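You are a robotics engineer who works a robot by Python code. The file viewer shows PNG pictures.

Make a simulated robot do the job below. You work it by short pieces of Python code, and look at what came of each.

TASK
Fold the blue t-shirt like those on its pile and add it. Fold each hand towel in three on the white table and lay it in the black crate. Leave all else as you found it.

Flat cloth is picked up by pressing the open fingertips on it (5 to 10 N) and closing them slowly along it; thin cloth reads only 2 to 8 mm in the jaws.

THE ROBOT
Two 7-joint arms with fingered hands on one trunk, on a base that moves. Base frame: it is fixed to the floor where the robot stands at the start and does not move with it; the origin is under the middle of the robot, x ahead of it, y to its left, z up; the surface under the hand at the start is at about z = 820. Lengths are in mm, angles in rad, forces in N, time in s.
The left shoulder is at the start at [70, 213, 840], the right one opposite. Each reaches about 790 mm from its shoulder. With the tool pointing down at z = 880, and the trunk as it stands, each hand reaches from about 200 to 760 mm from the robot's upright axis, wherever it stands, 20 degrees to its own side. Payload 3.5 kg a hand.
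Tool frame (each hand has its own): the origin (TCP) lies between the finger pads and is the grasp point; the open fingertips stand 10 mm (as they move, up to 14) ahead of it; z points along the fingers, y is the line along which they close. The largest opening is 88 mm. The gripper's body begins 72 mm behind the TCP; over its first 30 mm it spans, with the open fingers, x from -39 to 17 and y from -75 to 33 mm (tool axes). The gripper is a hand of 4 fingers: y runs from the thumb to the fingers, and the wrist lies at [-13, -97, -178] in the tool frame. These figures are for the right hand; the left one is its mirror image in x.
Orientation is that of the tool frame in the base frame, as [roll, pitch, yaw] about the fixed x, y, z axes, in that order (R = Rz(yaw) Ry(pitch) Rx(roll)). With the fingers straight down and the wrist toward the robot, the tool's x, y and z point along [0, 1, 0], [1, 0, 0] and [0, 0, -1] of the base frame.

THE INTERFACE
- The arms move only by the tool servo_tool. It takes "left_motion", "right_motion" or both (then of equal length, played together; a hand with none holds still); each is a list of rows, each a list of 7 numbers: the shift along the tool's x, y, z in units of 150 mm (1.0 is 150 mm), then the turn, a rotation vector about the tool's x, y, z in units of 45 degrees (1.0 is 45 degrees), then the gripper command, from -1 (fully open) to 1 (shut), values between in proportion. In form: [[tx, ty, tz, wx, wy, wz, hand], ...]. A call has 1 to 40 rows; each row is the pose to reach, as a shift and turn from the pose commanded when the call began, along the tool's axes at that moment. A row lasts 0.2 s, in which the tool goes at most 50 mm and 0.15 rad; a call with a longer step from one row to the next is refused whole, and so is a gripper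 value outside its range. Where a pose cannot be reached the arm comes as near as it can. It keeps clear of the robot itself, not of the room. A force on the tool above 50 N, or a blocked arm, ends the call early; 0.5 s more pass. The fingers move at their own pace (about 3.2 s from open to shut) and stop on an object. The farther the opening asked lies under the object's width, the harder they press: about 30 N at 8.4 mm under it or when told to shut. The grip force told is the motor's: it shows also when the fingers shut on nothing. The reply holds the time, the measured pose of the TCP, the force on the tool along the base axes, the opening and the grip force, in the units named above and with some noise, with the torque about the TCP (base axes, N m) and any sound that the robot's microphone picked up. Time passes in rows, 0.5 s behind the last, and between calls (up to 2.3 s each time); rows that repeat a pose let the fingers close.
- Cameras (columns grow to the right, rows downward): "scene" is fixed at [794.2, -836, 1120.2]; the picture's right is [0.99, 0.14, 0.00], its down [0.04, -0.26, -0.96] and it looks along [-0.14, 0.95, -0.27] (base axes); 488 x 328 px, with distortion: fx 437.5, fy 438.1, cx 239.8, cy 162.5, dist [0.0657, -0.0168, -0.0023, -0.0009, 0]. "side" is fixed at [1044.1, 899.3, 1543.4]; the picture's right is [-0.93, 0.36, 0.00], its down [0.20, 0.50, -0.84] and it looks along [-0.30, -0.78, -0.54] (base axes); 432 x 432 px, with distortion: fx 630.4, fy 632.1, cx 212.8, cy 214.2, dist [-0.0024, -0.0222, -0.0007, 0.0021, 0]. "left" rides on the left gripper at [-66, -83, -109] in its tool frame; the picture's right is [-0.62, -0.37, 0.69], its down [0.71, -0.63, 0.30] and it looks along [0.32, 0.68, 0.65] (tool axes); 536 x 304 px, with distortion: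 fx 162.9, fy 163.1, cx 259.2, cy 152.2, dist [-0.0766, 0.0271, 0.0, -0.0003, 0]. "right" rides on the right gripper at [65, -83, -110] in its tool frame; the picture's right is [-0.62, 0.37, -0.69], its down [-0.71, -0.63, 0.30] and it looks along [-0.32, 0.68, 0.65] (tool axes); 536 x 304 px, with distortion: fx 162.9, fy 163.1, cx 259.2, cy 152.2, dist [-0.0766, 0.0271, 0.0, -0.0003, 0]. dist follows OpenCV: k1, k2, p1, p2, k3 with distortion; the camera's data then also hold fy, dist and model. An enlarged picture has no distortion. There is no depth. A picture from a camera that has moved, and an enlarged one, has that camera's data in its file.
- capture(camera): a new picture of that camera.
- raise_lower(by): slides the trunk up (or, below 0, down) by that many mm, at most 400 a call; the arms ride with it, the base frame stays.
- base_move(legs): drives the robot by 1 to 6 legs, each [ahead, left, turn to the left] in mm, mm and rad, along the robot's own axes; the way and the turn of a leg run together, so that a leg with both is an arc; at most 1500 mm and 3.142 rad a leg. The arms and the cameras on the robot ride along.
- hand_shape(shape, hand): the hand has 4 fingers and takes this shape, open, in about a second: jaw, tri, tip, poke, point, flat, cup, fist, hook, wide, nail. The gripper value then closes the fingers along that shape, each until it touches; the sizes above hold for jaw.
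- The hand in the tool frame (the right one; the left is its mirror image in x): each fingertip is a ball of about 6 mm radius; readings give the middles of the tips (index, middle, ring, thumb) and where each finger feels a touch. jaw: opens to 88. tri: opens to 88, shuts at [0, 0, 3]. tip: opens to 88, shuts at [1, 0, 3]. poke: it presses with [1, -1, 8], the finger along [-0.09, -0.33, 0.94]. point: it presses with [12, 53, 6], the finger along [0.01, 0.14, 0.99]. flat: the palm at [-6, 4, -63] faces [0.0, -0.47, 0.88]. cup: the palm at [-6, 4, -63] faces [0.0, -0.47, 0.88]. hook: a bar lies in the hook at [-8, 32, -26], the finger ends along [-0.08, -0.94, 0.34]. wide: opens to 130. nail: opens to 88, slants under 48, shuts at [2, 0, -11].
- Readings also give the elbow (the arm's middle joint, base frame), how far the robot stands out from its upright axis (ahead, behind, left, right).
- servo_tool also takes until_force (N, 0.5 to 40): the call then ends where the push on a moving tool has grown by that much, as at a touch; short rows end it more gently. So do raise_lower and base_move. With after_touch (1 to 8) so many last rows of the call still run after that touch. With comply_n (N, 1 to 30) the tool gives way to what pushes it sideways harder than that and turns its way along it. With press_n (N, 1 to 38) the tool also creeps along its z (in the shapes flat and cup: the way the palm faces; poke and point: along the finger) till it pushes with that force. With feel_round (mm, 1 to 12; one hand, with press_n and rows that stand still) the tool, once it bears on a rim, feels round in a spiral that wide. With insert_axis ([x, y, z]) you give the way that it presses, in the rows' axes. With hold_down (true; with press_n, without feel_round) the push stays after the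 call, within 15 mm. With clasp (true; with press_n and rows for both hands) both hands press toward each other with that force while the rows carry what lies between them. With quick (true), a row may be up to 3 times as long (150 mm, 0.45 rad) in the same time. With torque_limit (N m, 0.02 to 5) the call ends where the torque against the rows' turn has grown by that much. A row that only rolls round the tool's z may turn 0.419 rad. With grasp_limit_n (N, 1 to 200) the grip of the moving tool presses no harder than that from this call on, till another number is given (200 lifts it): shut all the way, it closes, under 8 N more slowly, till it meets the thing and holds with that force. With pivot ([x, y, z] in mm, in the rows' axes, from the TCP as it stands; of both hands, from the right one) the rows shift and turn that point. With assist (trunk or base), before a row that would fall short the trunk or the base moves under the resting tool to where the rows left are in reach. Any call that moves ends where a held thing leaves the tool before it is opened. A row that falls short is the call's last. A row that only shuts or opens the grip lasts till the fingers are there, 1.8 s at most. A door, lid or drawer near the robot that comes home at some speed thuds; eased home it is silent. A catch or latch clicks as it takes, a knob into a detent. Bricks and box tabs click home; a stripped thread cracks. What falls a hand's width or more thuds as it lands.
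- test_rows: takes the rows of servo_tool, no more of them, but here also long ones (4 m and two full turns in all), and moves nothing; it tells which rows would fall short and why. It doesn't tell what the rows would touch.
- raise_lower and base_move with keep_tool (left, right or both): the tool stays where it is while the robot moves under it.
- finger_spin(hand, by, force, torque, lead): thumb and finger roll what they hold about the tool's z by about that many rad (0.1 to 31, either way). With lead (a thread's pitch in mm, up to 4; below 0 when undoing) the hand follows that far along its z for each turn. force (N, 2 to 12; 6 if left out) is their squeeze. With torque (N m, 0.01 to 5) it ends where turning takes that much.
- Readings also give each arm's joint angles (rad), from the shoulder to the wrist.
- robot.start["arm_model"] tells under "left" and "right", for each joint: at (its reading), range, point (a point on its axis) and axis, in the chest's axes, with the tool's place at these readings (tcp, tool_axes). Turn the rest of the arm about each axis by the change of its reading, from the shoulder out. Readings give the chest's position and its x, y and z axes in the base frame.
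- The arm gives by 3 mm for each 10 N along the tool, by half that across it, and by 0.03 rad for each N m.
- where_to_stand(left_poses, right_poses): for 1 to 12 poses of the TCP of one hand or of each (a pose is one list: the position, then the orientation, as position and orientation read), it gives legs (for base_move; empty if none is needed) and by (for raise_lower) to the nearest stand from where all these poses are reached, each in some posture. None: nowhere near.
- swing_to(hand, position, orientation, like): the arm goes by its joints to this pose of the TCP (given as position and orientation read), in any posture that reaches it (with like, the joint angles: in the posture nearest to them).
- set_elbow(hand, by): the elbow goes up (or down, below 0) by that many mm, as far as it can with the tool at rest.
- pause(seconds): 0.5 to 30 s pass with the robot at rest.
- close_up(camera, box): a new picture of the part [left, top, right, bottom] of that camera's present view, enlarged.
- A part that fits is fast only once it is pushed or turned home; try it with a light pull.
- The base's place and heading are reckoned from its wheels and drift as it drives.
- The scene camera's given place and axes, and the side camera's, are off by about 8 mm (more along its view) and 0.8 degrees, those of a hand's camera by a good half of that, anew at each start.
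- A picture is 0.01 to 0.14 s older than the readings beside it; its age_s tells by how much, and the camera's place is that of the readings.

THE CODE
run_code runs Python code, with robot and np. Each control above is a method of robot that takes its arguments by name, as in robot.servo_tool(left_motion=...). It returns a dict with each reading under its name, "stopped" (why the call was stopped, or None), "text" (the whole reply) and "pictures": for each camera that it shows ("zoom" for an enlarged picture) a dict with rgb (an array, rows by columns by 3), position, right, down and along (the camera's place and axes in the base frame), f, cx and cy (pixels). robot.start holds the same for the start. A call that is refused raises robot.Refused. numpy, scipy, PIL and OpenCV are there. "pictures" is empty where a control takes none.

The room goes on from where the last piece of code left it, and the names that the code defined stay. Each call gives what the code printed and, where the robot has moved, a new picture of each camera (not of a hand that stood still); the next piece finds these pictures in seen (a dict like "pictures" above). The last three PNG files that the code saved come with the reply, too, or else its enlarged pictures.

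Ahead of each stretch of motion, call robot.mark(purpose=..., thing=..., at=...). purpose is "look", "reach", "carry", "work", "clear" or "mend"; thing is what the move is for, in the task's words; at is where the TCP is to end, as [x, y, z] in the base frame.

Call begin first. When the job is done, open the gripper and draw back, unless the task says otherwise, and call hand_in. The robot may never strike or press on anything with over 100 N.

Request:
begin()

```text
The code runs in /workdir/runs/start0.
time_s: 0.0
left_position: [444.4, 150.4, 1009.2]
left_orientation: [3.138, 0.0, 1.574]
left_wrist_force: [0.0, 0.0, 0.0]
left_moment: [0.0, 0.0, 0.0]
left_grip_width: 87.7
left_finger_force: 0.1
left_shape: jaw
left_fingertips: [[-5.0, 49.7, 2.3], [8.4, 50.0, 3.5], [22.6, 50.7, -0.1], [-0.4, -48.8, 0.5]]
left_joint angles: [2.971, 0.321, 0.942, 1.443, 1.335, -0.737, -0.585]
left_elbow: [135.9, 284.0, 1120.1]
right_position: [473.3, -301.1, 1041.0]
right_orientation: [-3.138, 0.002, 1.576]
right_wrist_force: [0.0, 0.0, 0.0]
right_moment: [0.0, 0.0, 0.0]
right_grip_width: 87.6
right_finger_force: 0.1
right_shape: jaw
right_fingertips: [[5.3, 49.0, 2.1], [-8.9, 49.8, 3.3], [-22.0, 50.0, -1.1], [-0.6, -50.2, 0.4]]
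right_joint angles: [2.887, -0.019, -0.82, 1.023, -1.363, -0.934, 0.73]
right_elbow: [162.9, -228.0, 1120.8]
trunk travel left (down, up): [-403.0, 437.0]
robot x, y, heading: [-0.7, 0.5, -0.002]
stands out: [540.0, 260.0, 360.0, 410.0]
chest position: [2.0, -0.2, 839.4]
chest axes: [[1.0, 0.0, -0.0022], [0.0, 1.0, 0.0003], [0.0022, -0.0003, 1.0]]
at 0 s; pictures: scene, right, left, side
```

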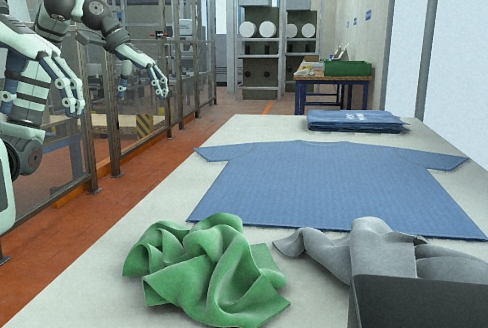

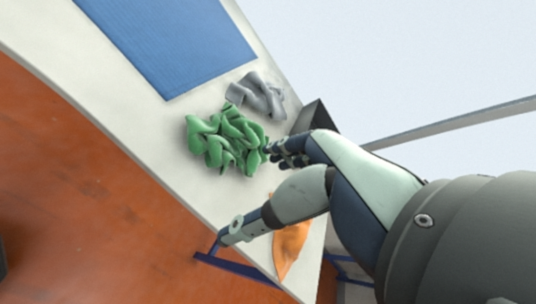

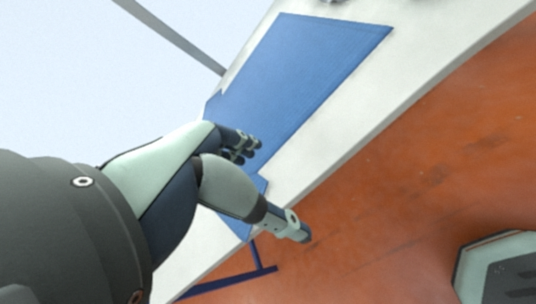

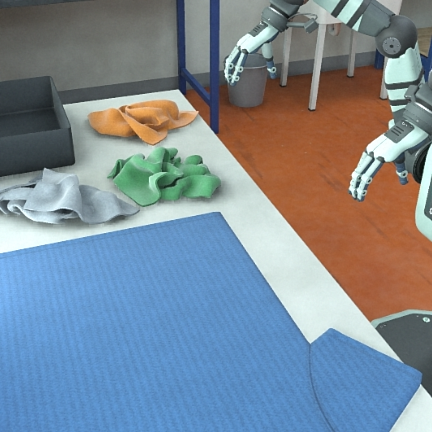

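```python
import numpy as np, cv2, json
from PIL import Image
print(robot.start.keys())
for k,v in robot.start['pictures'].items():
    print(k,{a:(b if a!='rgb' else b.shape) for a,b in v.items()})
print(robot.start['arm_model'])
def save(p,name,s=1):
    im=Image.fromarray(p['rgb'].astype(np.uint8))
    if s!=1: im=im.resize((int(im.width*s),int(im.height*s)),Image.LANCZOS)
    im.save(name)
r=robot.close_up(camera='scene',box=[290,90,430,150])
print({a:(b if a!='rgb' else b.shape) for a,b in r['pictures']['zoom'].items()})
save(r['pictures']['zoom'],'z1.png')
save(robot.start['pictures']['scene'],'s.png',2.5)
save(robot.start['pictures']['side'],'d.png',2.5)
```

```text
dict_keys(['stopped', 'text', 'time_s', 'left_position', 'left_orientation', 'left_wrist_force', 'left_moment', 'left_grip_width', 'left_finger_force', 'left_shape', 'left_fingertips', 'left_joint angles', 'left_elbow', 'right_position', 'right_orientation', 'right_wrist_force', 'right_moment', 'right_grip_width', 'right_finger_force', 'right_shape', 'right_fingertips', 'right_joint angles', 'right_elbow', 'trunk travel left (down, up)', 'robot x, y, heading', 'stands out', 'chest position', 'chest axes', 'pictures', 'arm_model'])
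scene {'position': array([ 794.2, -836. , 1120.2]), 'right': array([0.9898, 0.1424, 0.    ]), 'down': array([ 0.0378, -0.2628, -0.9641]), 'along': array([-0.1373,  0.9543, -0.2655]), 'f': 437.5, 'cx': 239.8, 'cy': 162.5, 'fy': 438.1, 'dist': array([ 0.0657, -0.0168, -0.0023, -0.0009,  0.    ]), 'model': 'radial', 'age_s': 0.045, 'rgb': (328, 488, 3)}
right {'position': array([ 390.9, -235.8, 1153. ]), 'right': array([ 0.3744, -0.616 ,  0.693 ]), 'down': array([-0.627 , -0.7188, -0.3003]), 'along': array([ 0.6831, -0.322 , -0.6554]), 'f': 162.9, 'cx': 259.2, 'cy': 152.2, 'fy': 163.1, 'dist': array([-0.0766,  0.0271,  0.    , -0.0003,  0.    ]), 'model': 'radial', 'age_s': 0.036, 'rgb': (304, 536, 3)}
left {'position': array([ 360.5,   83.6, 1118. ]), 'right': array([-0.3636, -0.6223, -0.6932]), 'down': array([-0.6315,  0.7117, -0.3076]), 'along': array([ 0.6848,  0.3259, -0.6518]), 'f': 162.9, 'cx': 259.2, 'cy': 152.2, 'fy': 163.1, 'dist': array([-0.0766,  0.0271,  0.    , -0.0003,  0.    ]), 'model': 'radial', 'age_s': 0.05, 'rgb': (304, 536, 3)}
side {'position': array([1044.1,  899.3, 1543.4]), 'right': array([-0.9322,  0.362 ,  0.    ]), 'down': array([ 0.1953,  0.503 , -0.8419]), 'along': array([-0.3048, -0.7848, -0.5396]), 'f': 630.4, 'cx': 212.8, 'cy': 214.2, 'fy': 632.1, 'dist': array([-0.0024, -0.0222, -0.0007,  0.0021,  0.    ]), 'model': 'radial', 'age_s': 0.043, 'rgb': (432, 432, 3)}
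{'left': {'at': [2.96985, 0.32132, 0.94178, 1.44391, 1.33553, -0.73653, -0.58538], 'range': [[-1.15192, 2.96706], [-0.40143, 2.56563], [-2.56563, 2.56563], [0.03491, 2.51327], [-1.46608, 1.46608], [-2.00713, 2.00713], [-3.00197, 3.00197]], 'point': [[68.1, 145.7, 0.3], [68.1, 213.1, 0.2], [82.3, 241.1, 83.0], [133.4, 284.2, 280.6], [277.1, 136.3, 366.7], [341.7, 163.4, 348.7], [375.2, 163.5, 305.1]], 'axis': [[0.0, -1.0, 0.0003], [-0.9857, 0.0001, 0.1686], [-0.16, -0.3161, -0.9351], [0.7657, 0.5581, -0.3197], [0.0799, 0.4106, 0.9083], [0.4421, -0.8313, 0.3369], [-0.6082, -0.0018, 0.7938]], 'slides': [False, False, False, False, False, False, False], 'tcp': [440.1, 151.0, 171.7], 'tool_axes': [[-0.0043, 1.0, -0.0011], [1.0, 0.0043, 0.008], [0.008, -0.001, -1.0]]}, 'right': {'at': [2.88712, -0.01937, -0.81961, 1.02276, -1.36275, -0.93393, 0.72972], 'range': [[-1.15192, 2.96706], [-0.40143, 2.56563], [-2.56563, 2.56563], [0.03491, 2.51327], [-1.46608, 1.46608], [-2.00713, 2.00713], [-3.00197, 3.00197]], 'point': [[68.1, -145.1, 0.4], [68.1, -212.6, 0.4], [90.2, -210.9, 86.1], [161.0, -228.0, 281.6], [311.6, -352.5, 390.0], [371.9, -313.4, 381.7], [405.0, -313.2, 337.8]], 'axis': [[0.0, -1.0, 0.0003], [0.9684, -0.0001, -0.2495], [0.2495, 0.0196, 0.9682], [0.7045, 0.6823, -0.1954], [0.1332, -0.3975, -0.9079], [0.5366, -0.7413, 0.4032], [0.6026, 0.0021, -0.798]], 'slides': [False, False, False, False, False, False, False], 'tcp': [468.8, -300.5, 204.0], 'tool_axes': [[-0.0061, 1.0, -0.002], [1.0, 0.0061, 0.001], [0.001, -0.002, -1.0]]}}
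{'position': array([ 794.2, -836. , 1120.2]), 'right': array([0.9898, 0.1424, 0.    ]), 'down': array([ 0.0378, -0.2628, -0.9641]), 'along': array([-0.1373,  0.9543, -0.2655]), 'f': 1546.1, 'cx': -177.1, 'cy': 312.5, 'age_s': 0.045, 'rgb': (327, 488, 3)}
at 0 s; pictures: z1.png, s.png, d.png
```

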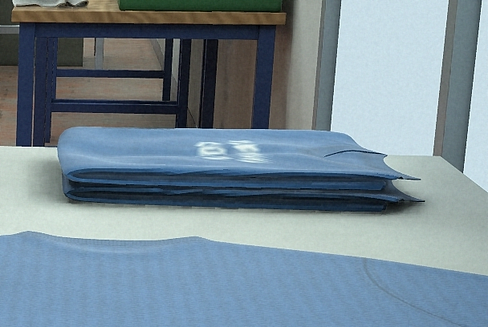

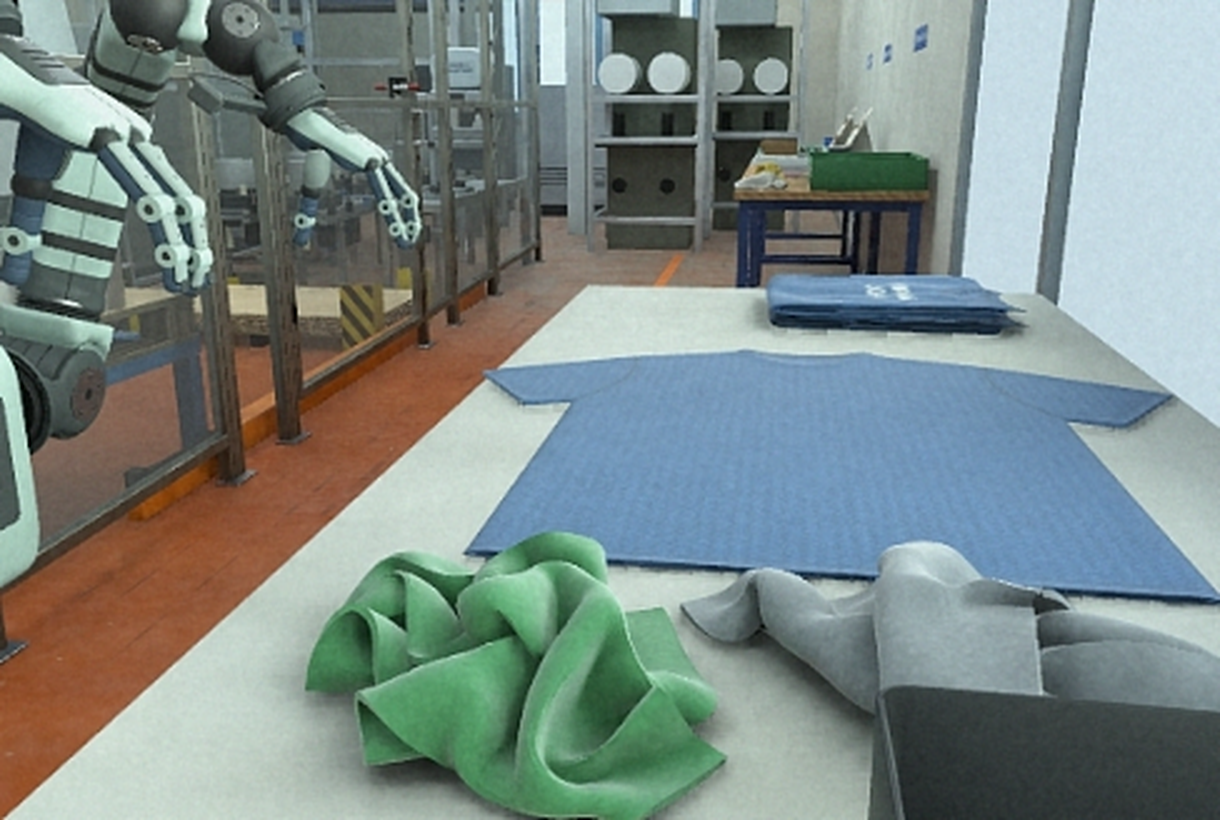

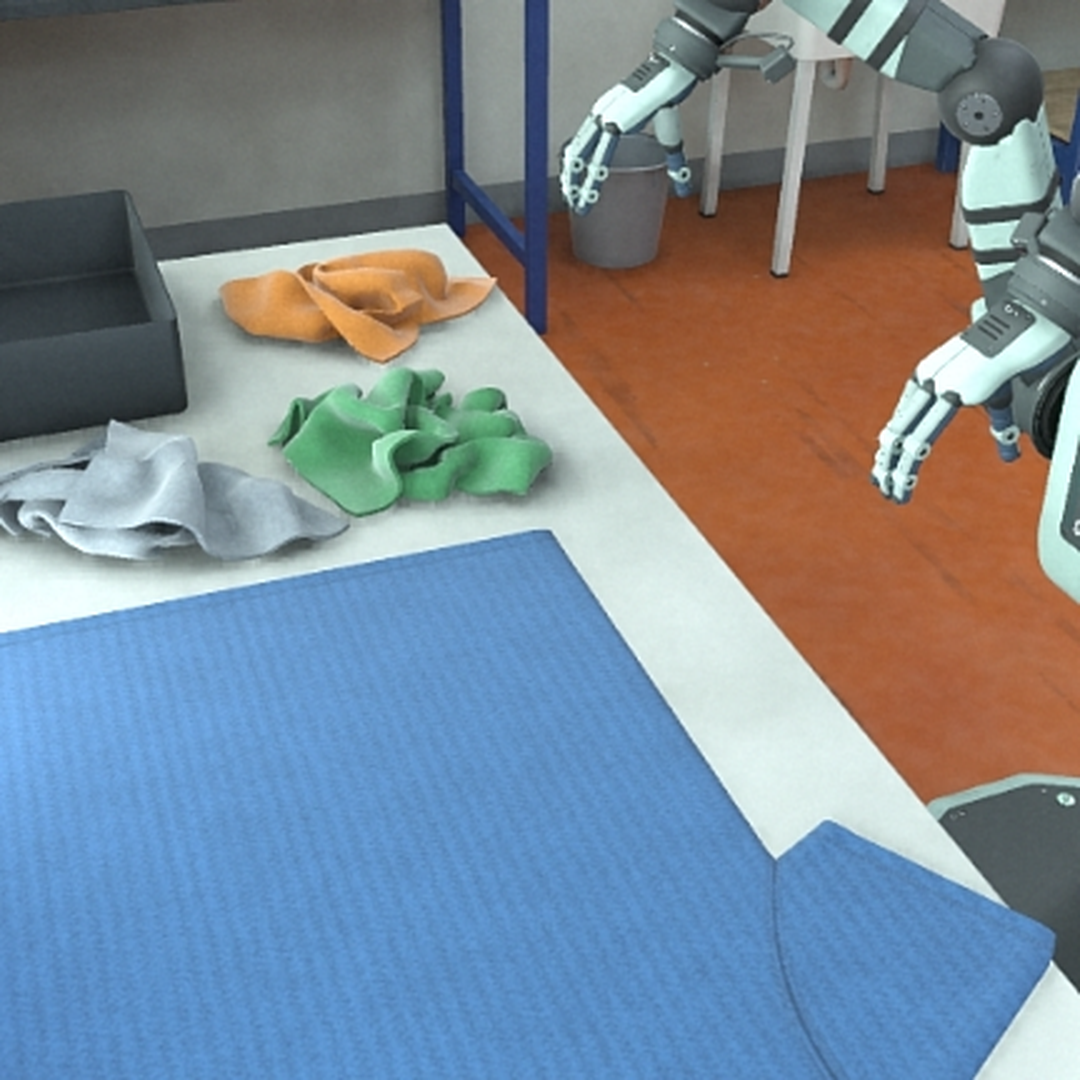

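```python
from PIL import ImageDraw
def KD(p):
    K=np.array([[p['f'],0,p['cx']],[0,p.get('fy',p['f']),p['cy']],[0,0,1.]])
    D=np.array(p.get('dist',[0,0,0,0,0]),float)
    return K,D
def Rc(p): return np.array([p['right'],p['down'],p['along']],float)
def proj(p,P):
    P=np.atleast_2d(np.array(P,float)); c=(P-p['position'])@Rc(p).T
    K,D=KD(p); z=c[:,2]; x=c[:,0]/z; y=c[:,1]/z; r2=x*x+y*y
    k=1+D[0]*r2+D[1]*r2*r2+D[4]*r2**3
    xd=x*k+2*D[2]*x*y+D[3]*(r2+2*x*x); yd=y*k+D[2]*(r2+2*y*y)+2*D[3]*x*y
    uv=np.stack([K[0,0]*xd+K[0,2],K[1,1]*yd+K[1,2]],1)
    uv[(z<=1)|(r2>6)]=-1e4
    return uv
def ray(p,u,v):
    K,D=KD(p)
    xy=cv2.undistortPointsIter(np.array([[[u,v]]],float),K,D,None,None,(3,100,1e-9))[0,0]
    d=Rc(p).T@np.array([xy[0],xy[1],1.]); return d/np.linalg.norm(d)
def bp(p,u,v,z=820):
    d=ray(p,u,v); o=np.array(p['position'],float); return o+d*(z-o[2])/d[2]
def tri(obs):
    A=np.zeros((3,3));b=np.zeros(3)
    for p,u,v in obs:
        d=ray(p,u,v);M=np.eye(3)-np.outer(d,d);A+=M;b+=M@np.array(p['position'],float)
    X=np.linalg.solve(A,b)
    return X,[float(np.linalg.norm(np.cross(X-p['position'],ray(p,u,v)))) for p,u,v in obs]
def ortho(p,xr,yr,z=820,s=1.0,grid=100,name=None):
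    # picture: up = +x, left = +y
    xs=np.arange(xr[1],xr[0],-1/s); ys=np.arange(yr[1],yr[0],-1/s)
    X,Y=np.meshgrid(xs,ys,indexing='ij')
    uv=proj(p,np.stack([X.ravel(),Y.ravel(),np.full(X.size,z)],1)).astype(np.float32)
    im=cv2.remap(p['rgb'].astype(np.uint8),uv[:,0].reshape(X.shape),uv[:,1].reshape(X.shape),cv2.INTER_CUBIC)
    I=Image.fromarray(im)
    if grid:
        d=ImageDraw.Draw(I,'RGBA')
        for x in range(int(np.ceil(xr[0]/grid))*grid,int(xr[1])+1,grid):
            d.line([(0,(xr[1]-x)*s),(I.width,(xr[1]-x)*s)],fill=(255,255,0,90)); d.text((2,(xr[1]-x)*s),str(x),fill=(255,0,0,255))
        for y in range(int(np.ceil(yr[0]/grid))*grid,int(yr[1])+1,grid):
            d.line([((yr[1]-y)*s,0),((yr[1]-y)*s,I.height)],fill=(255,255,0,90)); d.text(((yr[1]-y)*s+2,2),str(y),fill=(255,0,0,255))
    if name: I.save(name)
    return I
S0=robot.start['pictures']
ortho(S0['scene'],(350,1350),(-800,1100),s=0.7,name='o1.png')
ortho(S0['side'],(350,1350),(-1000,900),s=0.7,name='o2.png')
a=ortho(S0['left'],(350,1350),(-1000,1100),s=0.5);b=ortho(S0['right'],(350,1350),(-1000,1100),s=0.5)
Image.fromarray(np.vstack([np.array(a),np.array(b)])).save('o3.png')
```

```text
at 0 s; pictures: o1.png, o2.png, o3.png
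```

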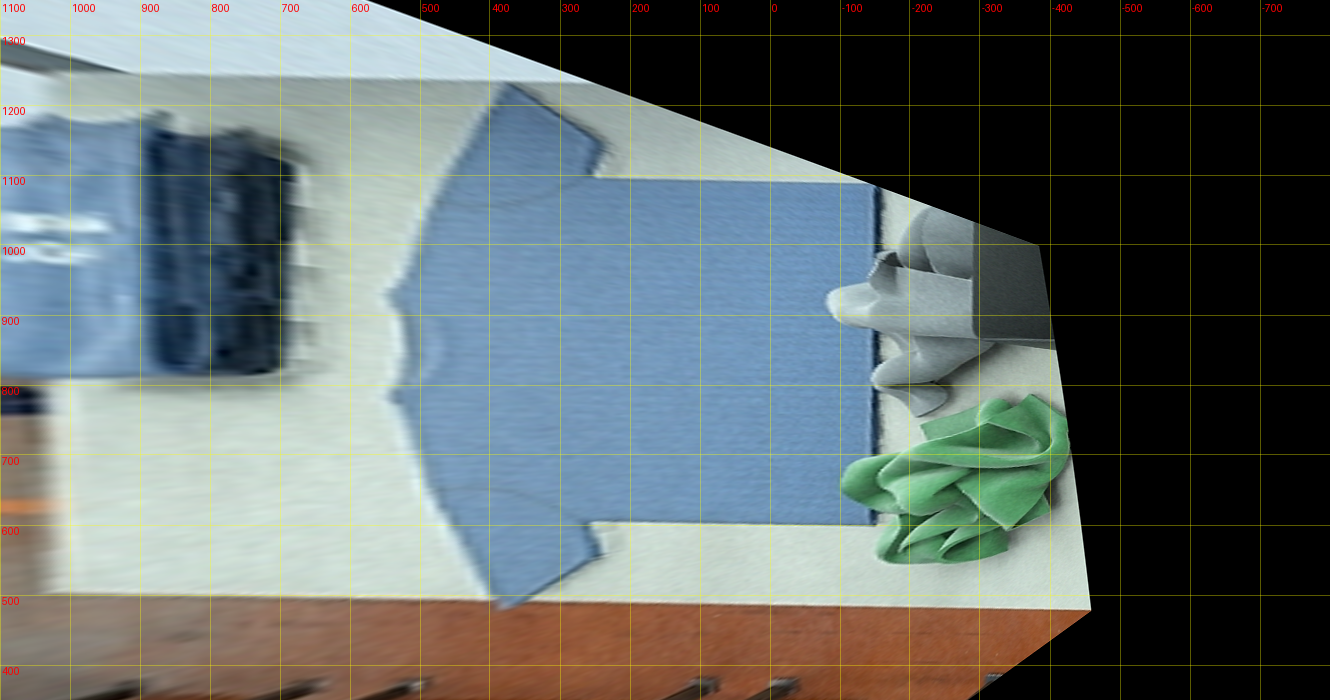

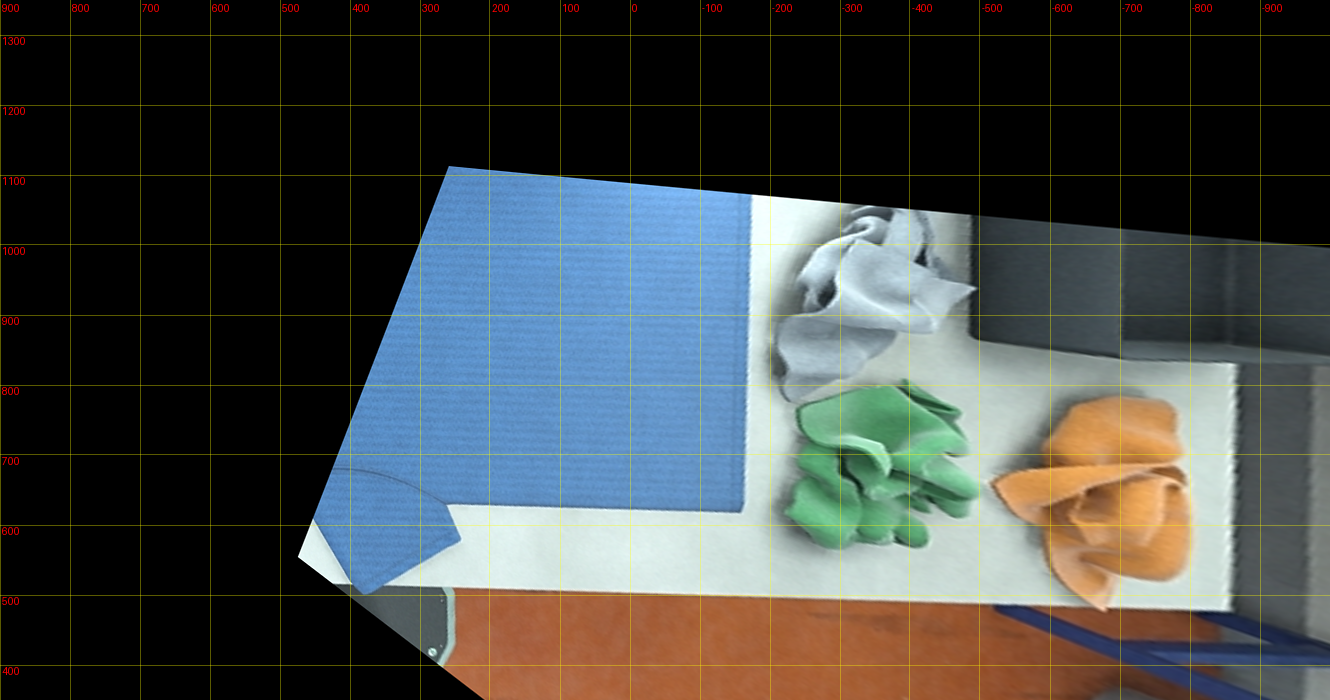

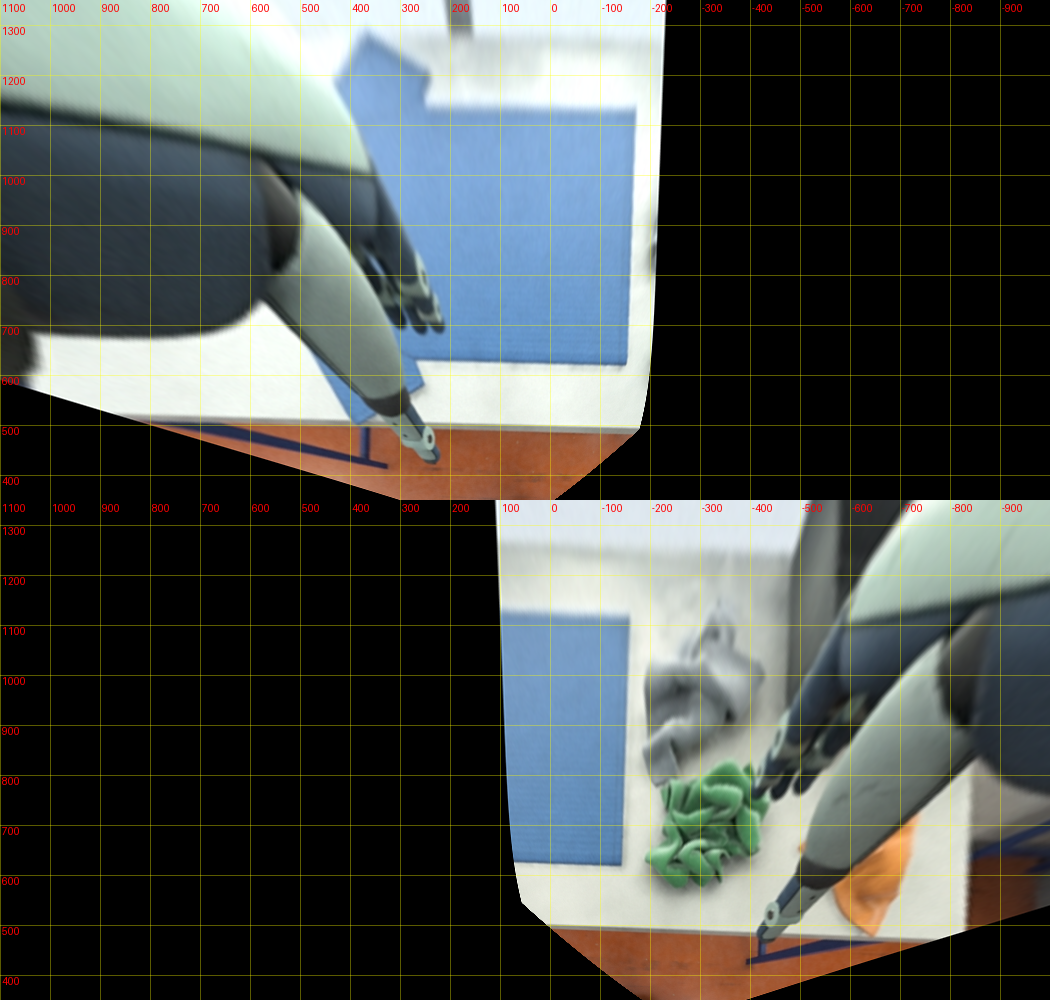

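```python
Z={}
for n,box in dict(a=[300,100,365,144],b=[355,100,420,144],c=[300,100,420,180]).items():
    r=robot.close_up(camera='scene',box=box); Z[n]=r['pictures']['zoom']; save(Z[n],f'z{n}.png',2)
    print(Z[n]['f'])
```

```text
3262.2
3268.2
1799.0
at 0 s; pictures: za.png, zb.png, zc.png
```

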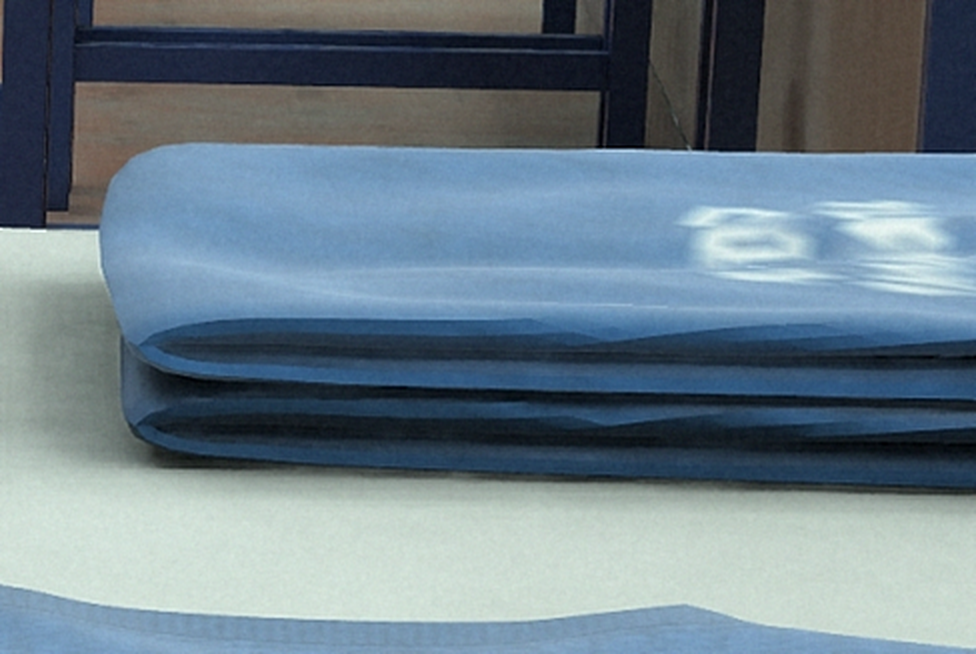

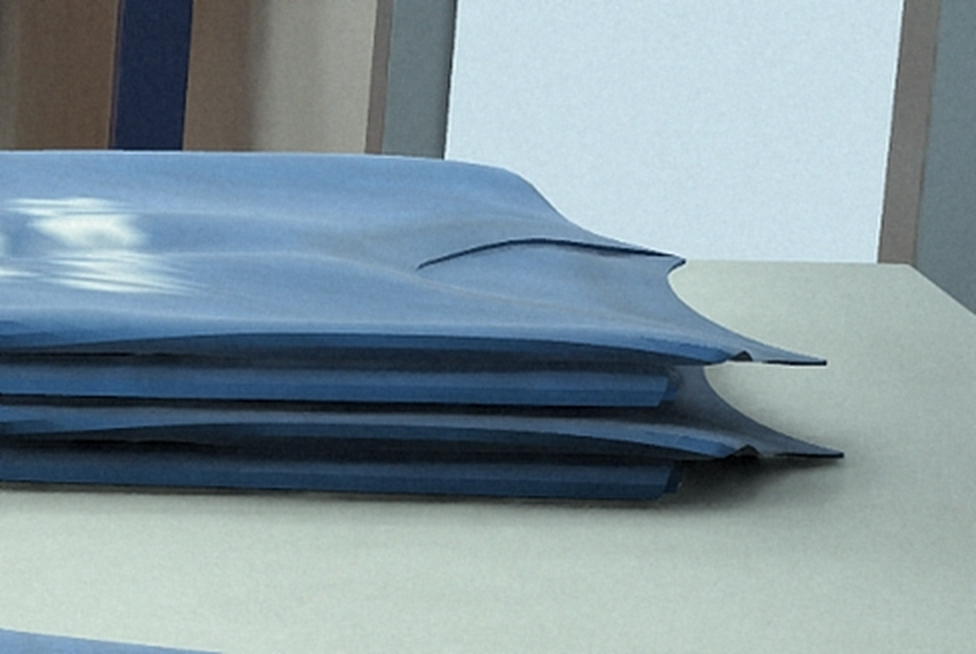

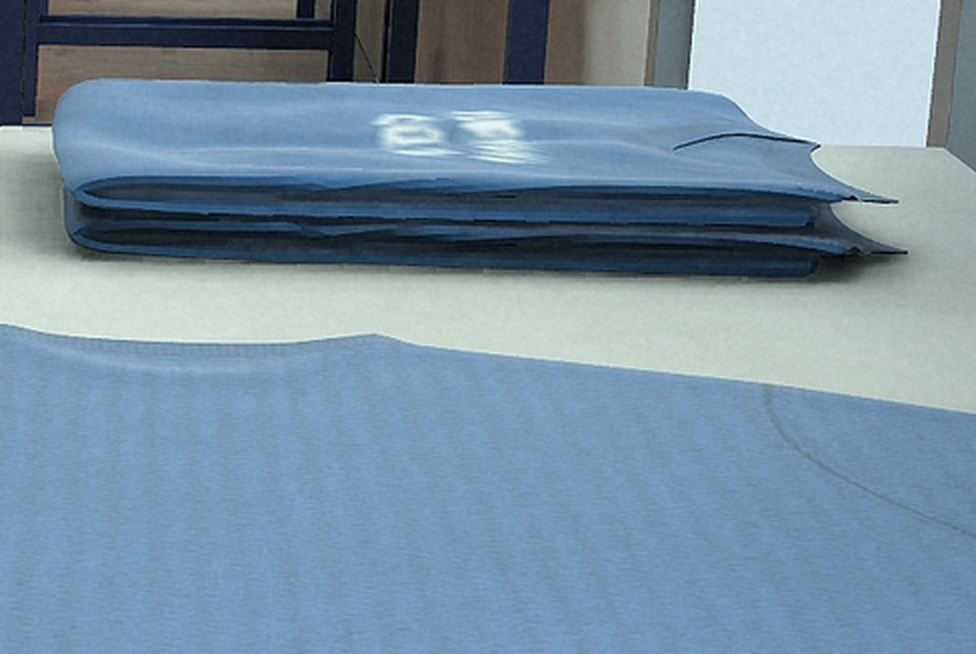

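```python
import time
for n,box in dict(g=[100,130,230,220],y=[0,150,150,240],o=[80,80,210,160]).items():
    r=robot.close_up(camera='side',box=box); Z[n]=r['pictures']['zoom']; save(Z[n],f'z{n}.png',2)
    print(Z[n]['f'])
```

```text
2092.7
1809.5
2091.3
at 0 s; pictures: zg.png, zy.png, zo.png
```

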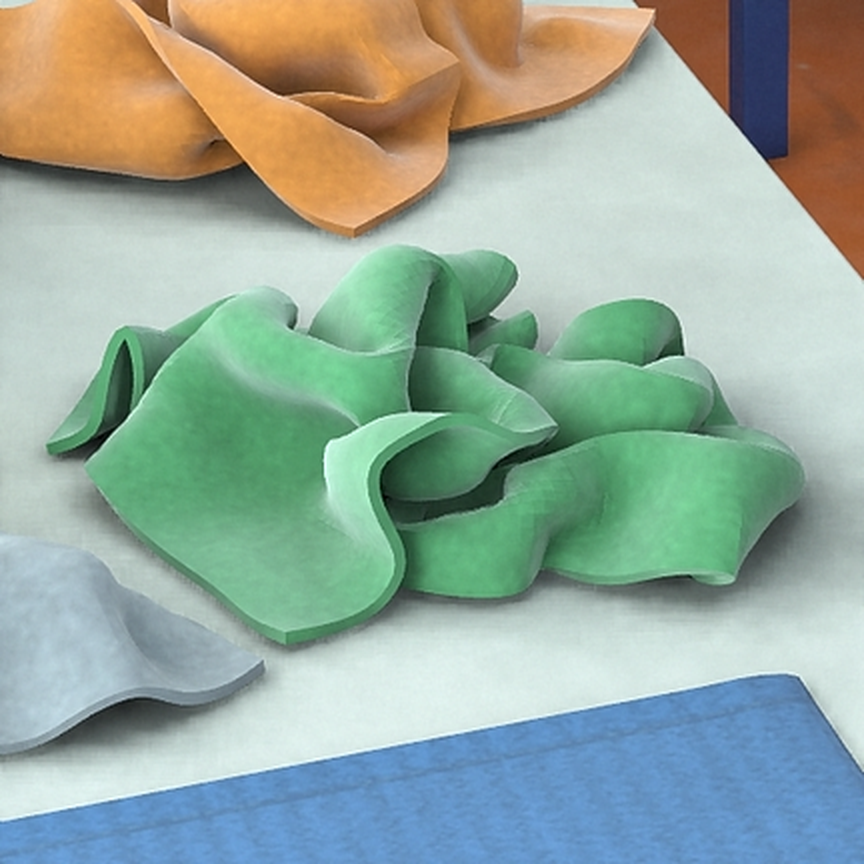

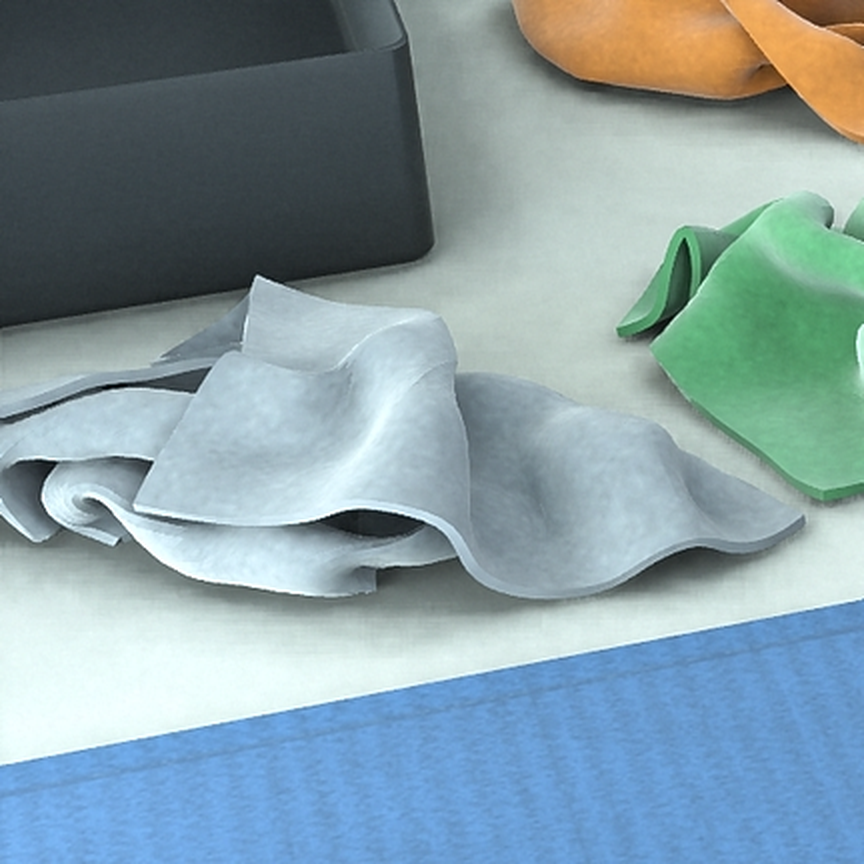

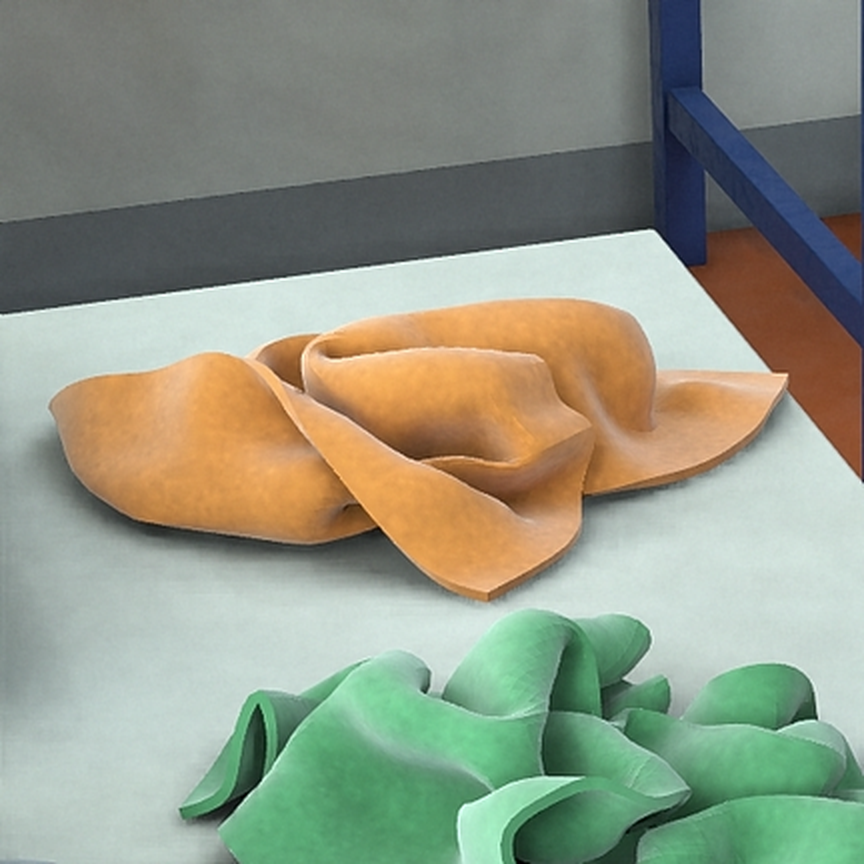

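```python
SZ=dict(scene=(488,328),side=(432,432),left=(536,304),right=(536,304))
def zoom(cam,box):
    return robot.close_up(camera=cam,box=[float(b) for b in box])['pictures']['zoom']
def mosaic(cam,n=3,box=None):
    """sharp undistorted picture made of n x n enlarged pictures"""
    W,H=SZ[cam]
    if box is None: box=[0,0,W,H]
    l,t,r,b=box; w=(r-l)/n; h=(b-t)/n
    tiles=[zoom(cam,[max(0,l+i*w-3),max(0,t+j*h-3),min(W,l+(i+1)*w+3),min(H,t+(j+1)*h+3)]) for j in range(n) for i in range(n)]
    f=float(np.median([q['f'] for q in tiles]))
    x0=min(-q['cx']/q['f'] for q in tiles); x1=max((q['rgb'].shape[1]-q['cx'])/q['f'] for q in tiles)
    y0=min(-q['cy']/q['f'] for q in tiles); y1=max((q['rgb'].shape[0]-q['cy'])/q['f'] for q in tiles)
    Wd,Hd=int((x1-x0)*f),int((y1-y0)*f); cx,cy=-x0*f,-y0*f
    out=np.zeros((Hd,Wd,3),np.uint8)
    for q in tiles:
        s=f/q['f']; M=np.array([[s,0,cx-s*q['cx']],[0,s,cy-s*q['cy']]])
        im=cv2.warpAffine(q['rgb'].astype(np.uint8),M,(Wd,Hd),flags=cv2.INTER_CUBIC,borderMode=cv2.BORDER_REPLICATE)
        m=cv2.warpAffine(np.ones(q['rgb'].shape[:2],np.uint8),M,(Wd,Hd),flags=cv2.INTER_NEAREST)
        out[m>0]=im[m>0]
    p={k:tiles[0][k] for k in ['position','right','down','along']}; p.update(f=f,cx=cx,cy=cy,rgb=out,cam=cam)
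    return p
t=time.time()
M0={c:mosaic(c,3) for c in ['scene','side']}
print(time.time()-t)
for c in M0: save(M0[c],f'm_{c}.png'); print(M0[c]['rgb'].shape,M0[c]['f'],M0[c]['cx'],M0[c]['cy'])
```

```text
7.889033794403076
(948, 1414, 3) 1271.1 697.6170221295702 469.3
(1255, 1256, 3) 1821.2 620.0683147057205 622.1646630638579
at 0 s; pictures: m_scene.png, m_side.png
```

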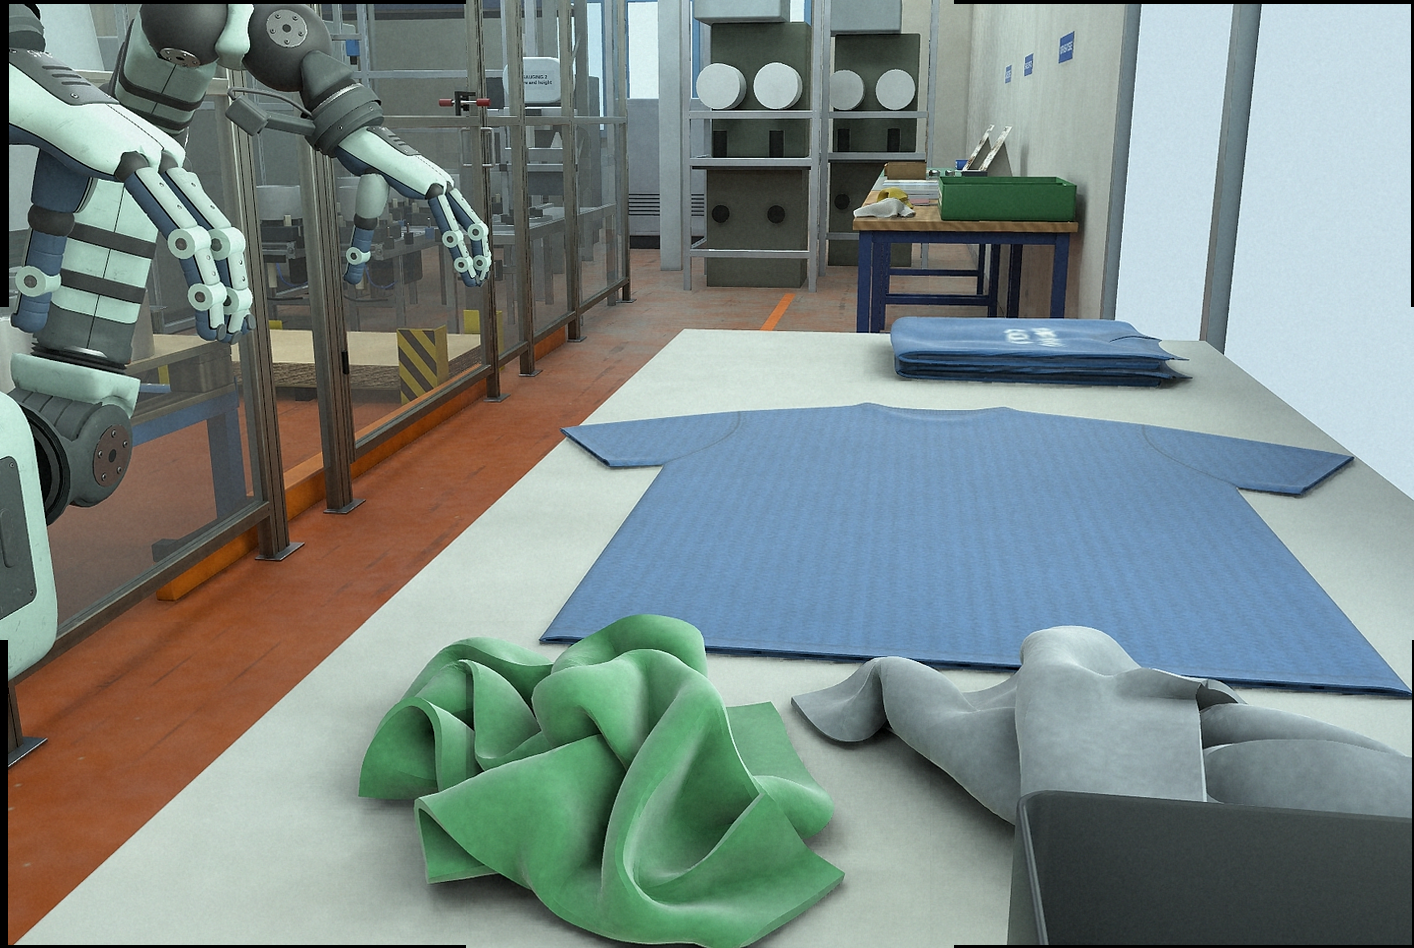

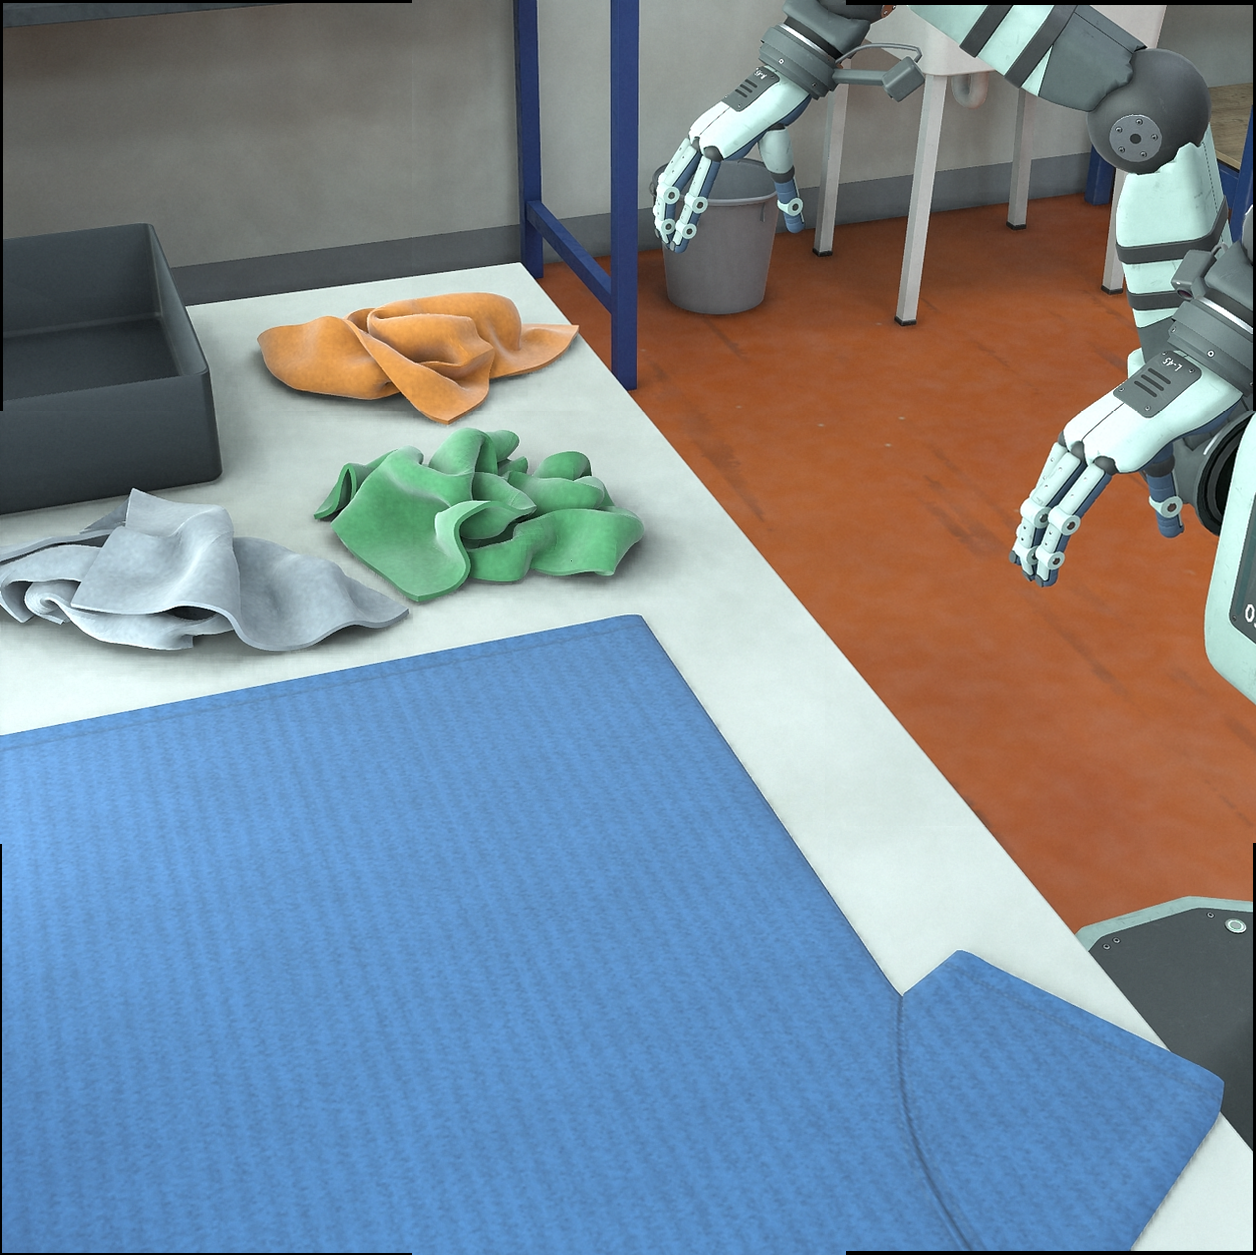

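```python
M0['left']=mosaic('left',2,[170,0,430,260]); M0['right']=mosaic('right',2,[100,0,360,300])
for c in ['left','right']: save(M0[c],f'm_{c}.png'); print(M0[c]['rgb'].shape,M0[c]['f'],M0[c]['cx'],M0[c]['cy'])
```

```text
(600, 834, 3) 352.55 323.3292790235595 347.7534013605442
(600, 797, 3) 306.0 455.8713720316623 301.7389896373057
at 0 s; pictures: m_left.png, m_right.png
```

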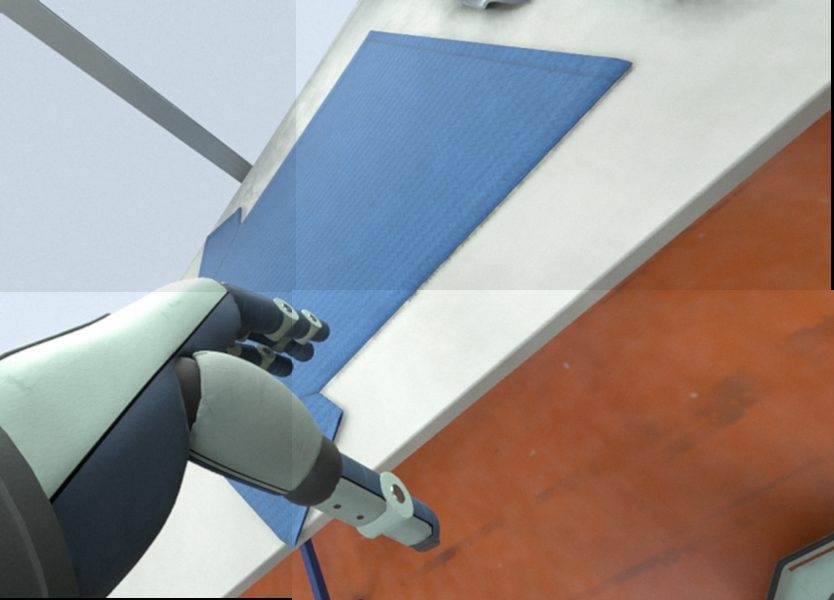

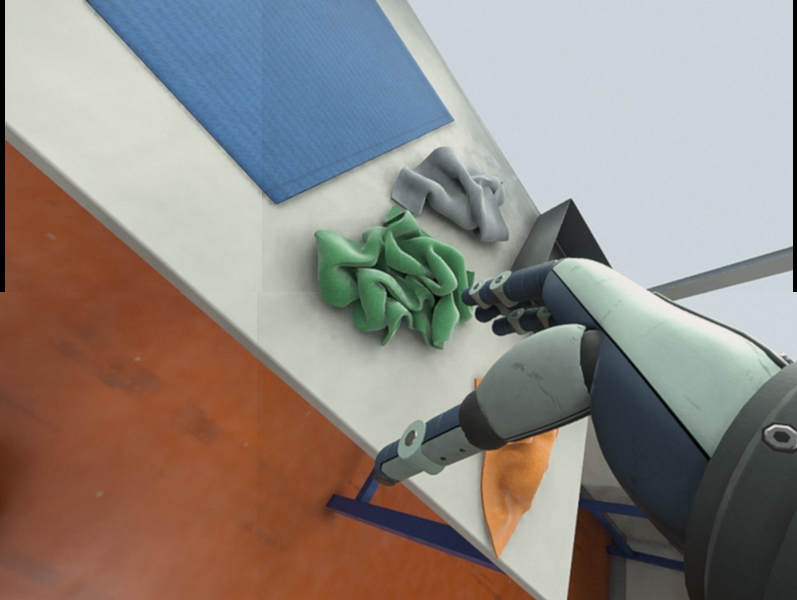

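```python
from scipy.optimize import least_squares
from scipy.spatial.transform import Rotation as Ro
def RPY(o): return Ro.from_euler('xyz',o).as_matrix()
def tips(r,h):
    return np.array(r[h+'_position'])+np.array(r[h+'_fingertips'])@RPY(r[h+'_orientation']).T
CORR={c:np.zeros(6) for c in SZ}   # shift and turn in the camera's own axes
def fix(p,cam=None,c=None):
    cam=cam or p['cam']; c=CORR[cam] if c is None else c
    R=Rc(p); q=dict(p); q['position']=np.array(p['position'])+R.T@c[:3]
    Rn=Ro.from_rotvec(c[3:]).as_matrix().T@R
    q['right'],q['down'],q['along']=Rn; q['cam']=cam
    return q
PT=dict(
A=dict(scene=(540,639),side=(640,616),left=(632,64),right=(276,203)),
B=dict(left=(371,31),right=(454,121),scene=(1415,692)),
C=dict(scene=(663,463),side=(902,996),left=(320,392)),
D=dict(scene=(610,466),side=(961,951),left=(343,411)),
E=dict(scene=(561,430),side=(1224,1082),left=(294,546)),
F=dict(scene=(1238,488),left=(241,224)),
G=dict(scene=(1299,494),left=(240,208)),
H=dict(scene=(792,698),side=(408,609),right=(392,196)),
I=dict(scene=(772,702),side=(418,600)),
J=dict(scene=(844,875),side=(315,516)),
K=dict(side=(578,326),right=(498,557)),
LT=dict(scene=(352,276),side=(1171,526),left=(425,536)),
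RT=dict(scene=(27,318),side=(795,222),right=(387,473)),
)
known=dict(LT=tips(robot.start,'left')[3],RT=tips(robot.start,'right')[3])
flat='ABCDEFG'
names=list(PT); cams=list(SZ)
X0=np.array([tri([(M0[c],*uv) for c,uv in PT[n].items()])[0] for n in names])
def res(v,pr=False):
    C={c:v[6*i:6*i+6] for i,c in enumerate(cams)}; zt=v[24]; X=v[25:].reshape(-1,3); out=[(zt-824)/5]
    for c in cams:
        k=1 if c in('scene','side') else .6
        out+=list(C[c][:3]/(np.array([5,5,8])*k))+list(C[c][3:]/(0.010*k))
    for n,x in zip(names,X):
        for c,uv in PT[n].items():
            e=(proj(fix(M0[c],c,C[c]),x)[0]-uv); s=2.0 if n not in known else 4
            out+=list(e/s)
            if pr: print(n,c,e.round(1),x.round(1))
        if n in known: out+=list((x-known[n])/2.5)
        if n in flat: out.append((x[2]-zt)/1.5)
    return np.array(out)
s=least_squares(res,np.r_[np.zeros(24),824,X0.ravel()],x_scale='jac')
res(s.x,True); print(s.x[:24].reshape(4,6).round(4),s.x[24],known)
for i,c in enumerate(cams): CORR[c]=s.x[6*i:6*i+6].copy()
ortho(fix(M0['scene']),(350,1350),(-600,1100),z=823,s=0.8,name='o1.png')
ortho(fix(M0['side']),(350,1350),(-1000,700),z=823,s=0.8,name='o2.png')
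```

```text
A scene [ 1.  -0.6] [ 616.1 -141.4  824.4]
A side [-0.5 -0.3] [ 616.1 -141.4  824.4]
A left [1.1 0.1] [ 616.1 -141.4  824.4]
A right [-1.2  0.1] [ 616.1 -141.4  824.4]
B left [-0.2  0.2] [1107.9 -158.5  825.3]
B right [ 0.5 -1.4] [1107.9 -158.5  825.3]
B scene [-0.2  0.9] [1107.9 -158.5  825.3]
C scene [0.9 0.9] [628.  272.  824.3]
C side [ 0.4 -0.8] [628.  272.  824.3]
C left [-1.1  0.4] [628.  272.  824.3]
D scene [-0.4  0.3] [581.  254.3 825.2]
D side [-0.6  0.3] [581.  254.3 825.2]
D left [0.1 0.8] [581.  254.3 825.2]
E scene [-0.5 -0. ] [503.6 390.3 824.4]
E side [-0.4  0. ] [503.6 390.3 824.4]
E left [-0.7  0.4] [503.6 390.3 824.4]
F scene [-0.1 -0.7] [1127.3  256.6  824.2]
F left [ 0.1 -0.6] [1127.3  256.6  824.2]
G scene [0.2 0.1] [1171.6  238.6  825. ]
G left [1.  0.9] [1171.6  238.6  825. ]
H scene [ 0.4 -0.6] [ 771.7 -209.4  826.7]
H side [0.  0.2] [ 771.7 -209.4  826.7]
H right [-0.6  1.8] [ 771.7 -209.4  826.7]
I scene [0.2 0.1] [ 761.4 -217.9  827.4]
I side [ 0.2 -0.1] [ 761.4 -217.9  827.4]
J scene [-0.2 -0. ] [ 801.9 -372.9  825.6]
J side [-0.3  0.1] [ 801.9 -372.9  825.6]
K side [0.2 0.2] [ 478.3 -636.4  829.2]
K right [ 0.4 -0. ] [ 478.3 -636.4  829.2]
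LT scene [-1.3  0.4] [ 393.   147.5 1006.1]
LT side [ 3.8 -0.4] [ 393.   147.5 1006.1]
LT left [-3.3 -2.6] [ 393.   147.5 1006.1]
RT scene [-1.4 -1.5] [ 421.8 -302.2 1039.9]
RT side [0.6 2.3] [ 421.8 -302.2 1039.9]
RT right [ 1.2 -1.9] [ 421.8 -302.2 1039.9]
[[ 5.6477e+00 -3.6733e+00 -5.0958e+00  3.0000e-03  1.5900e-02  5.0000e-03]
 [ 9.4110e-01 -1.4535e+00  3.6357e+00 -3.3000e-03  5.3000e-03  6.2000e-03]
 [-5.2669e+00 -7.3100e-01  3.0037e+00 -3.1000e-03  4.0000e-04  6.2000e-03]
 [-3.8890e-01 -1.3590e+00  1.2784e+00  1.8000e-03 -2.3000e-03 -3.0000e-03]] 824.6641998773166 {'LT': array([ 395.60364314,  149.84366983, 1008.52468211]), 'RT': array([ 423.10269106, -301.96165897, 1040.78155384])}
at 0 s; pictures: o1.png, o2.png
```

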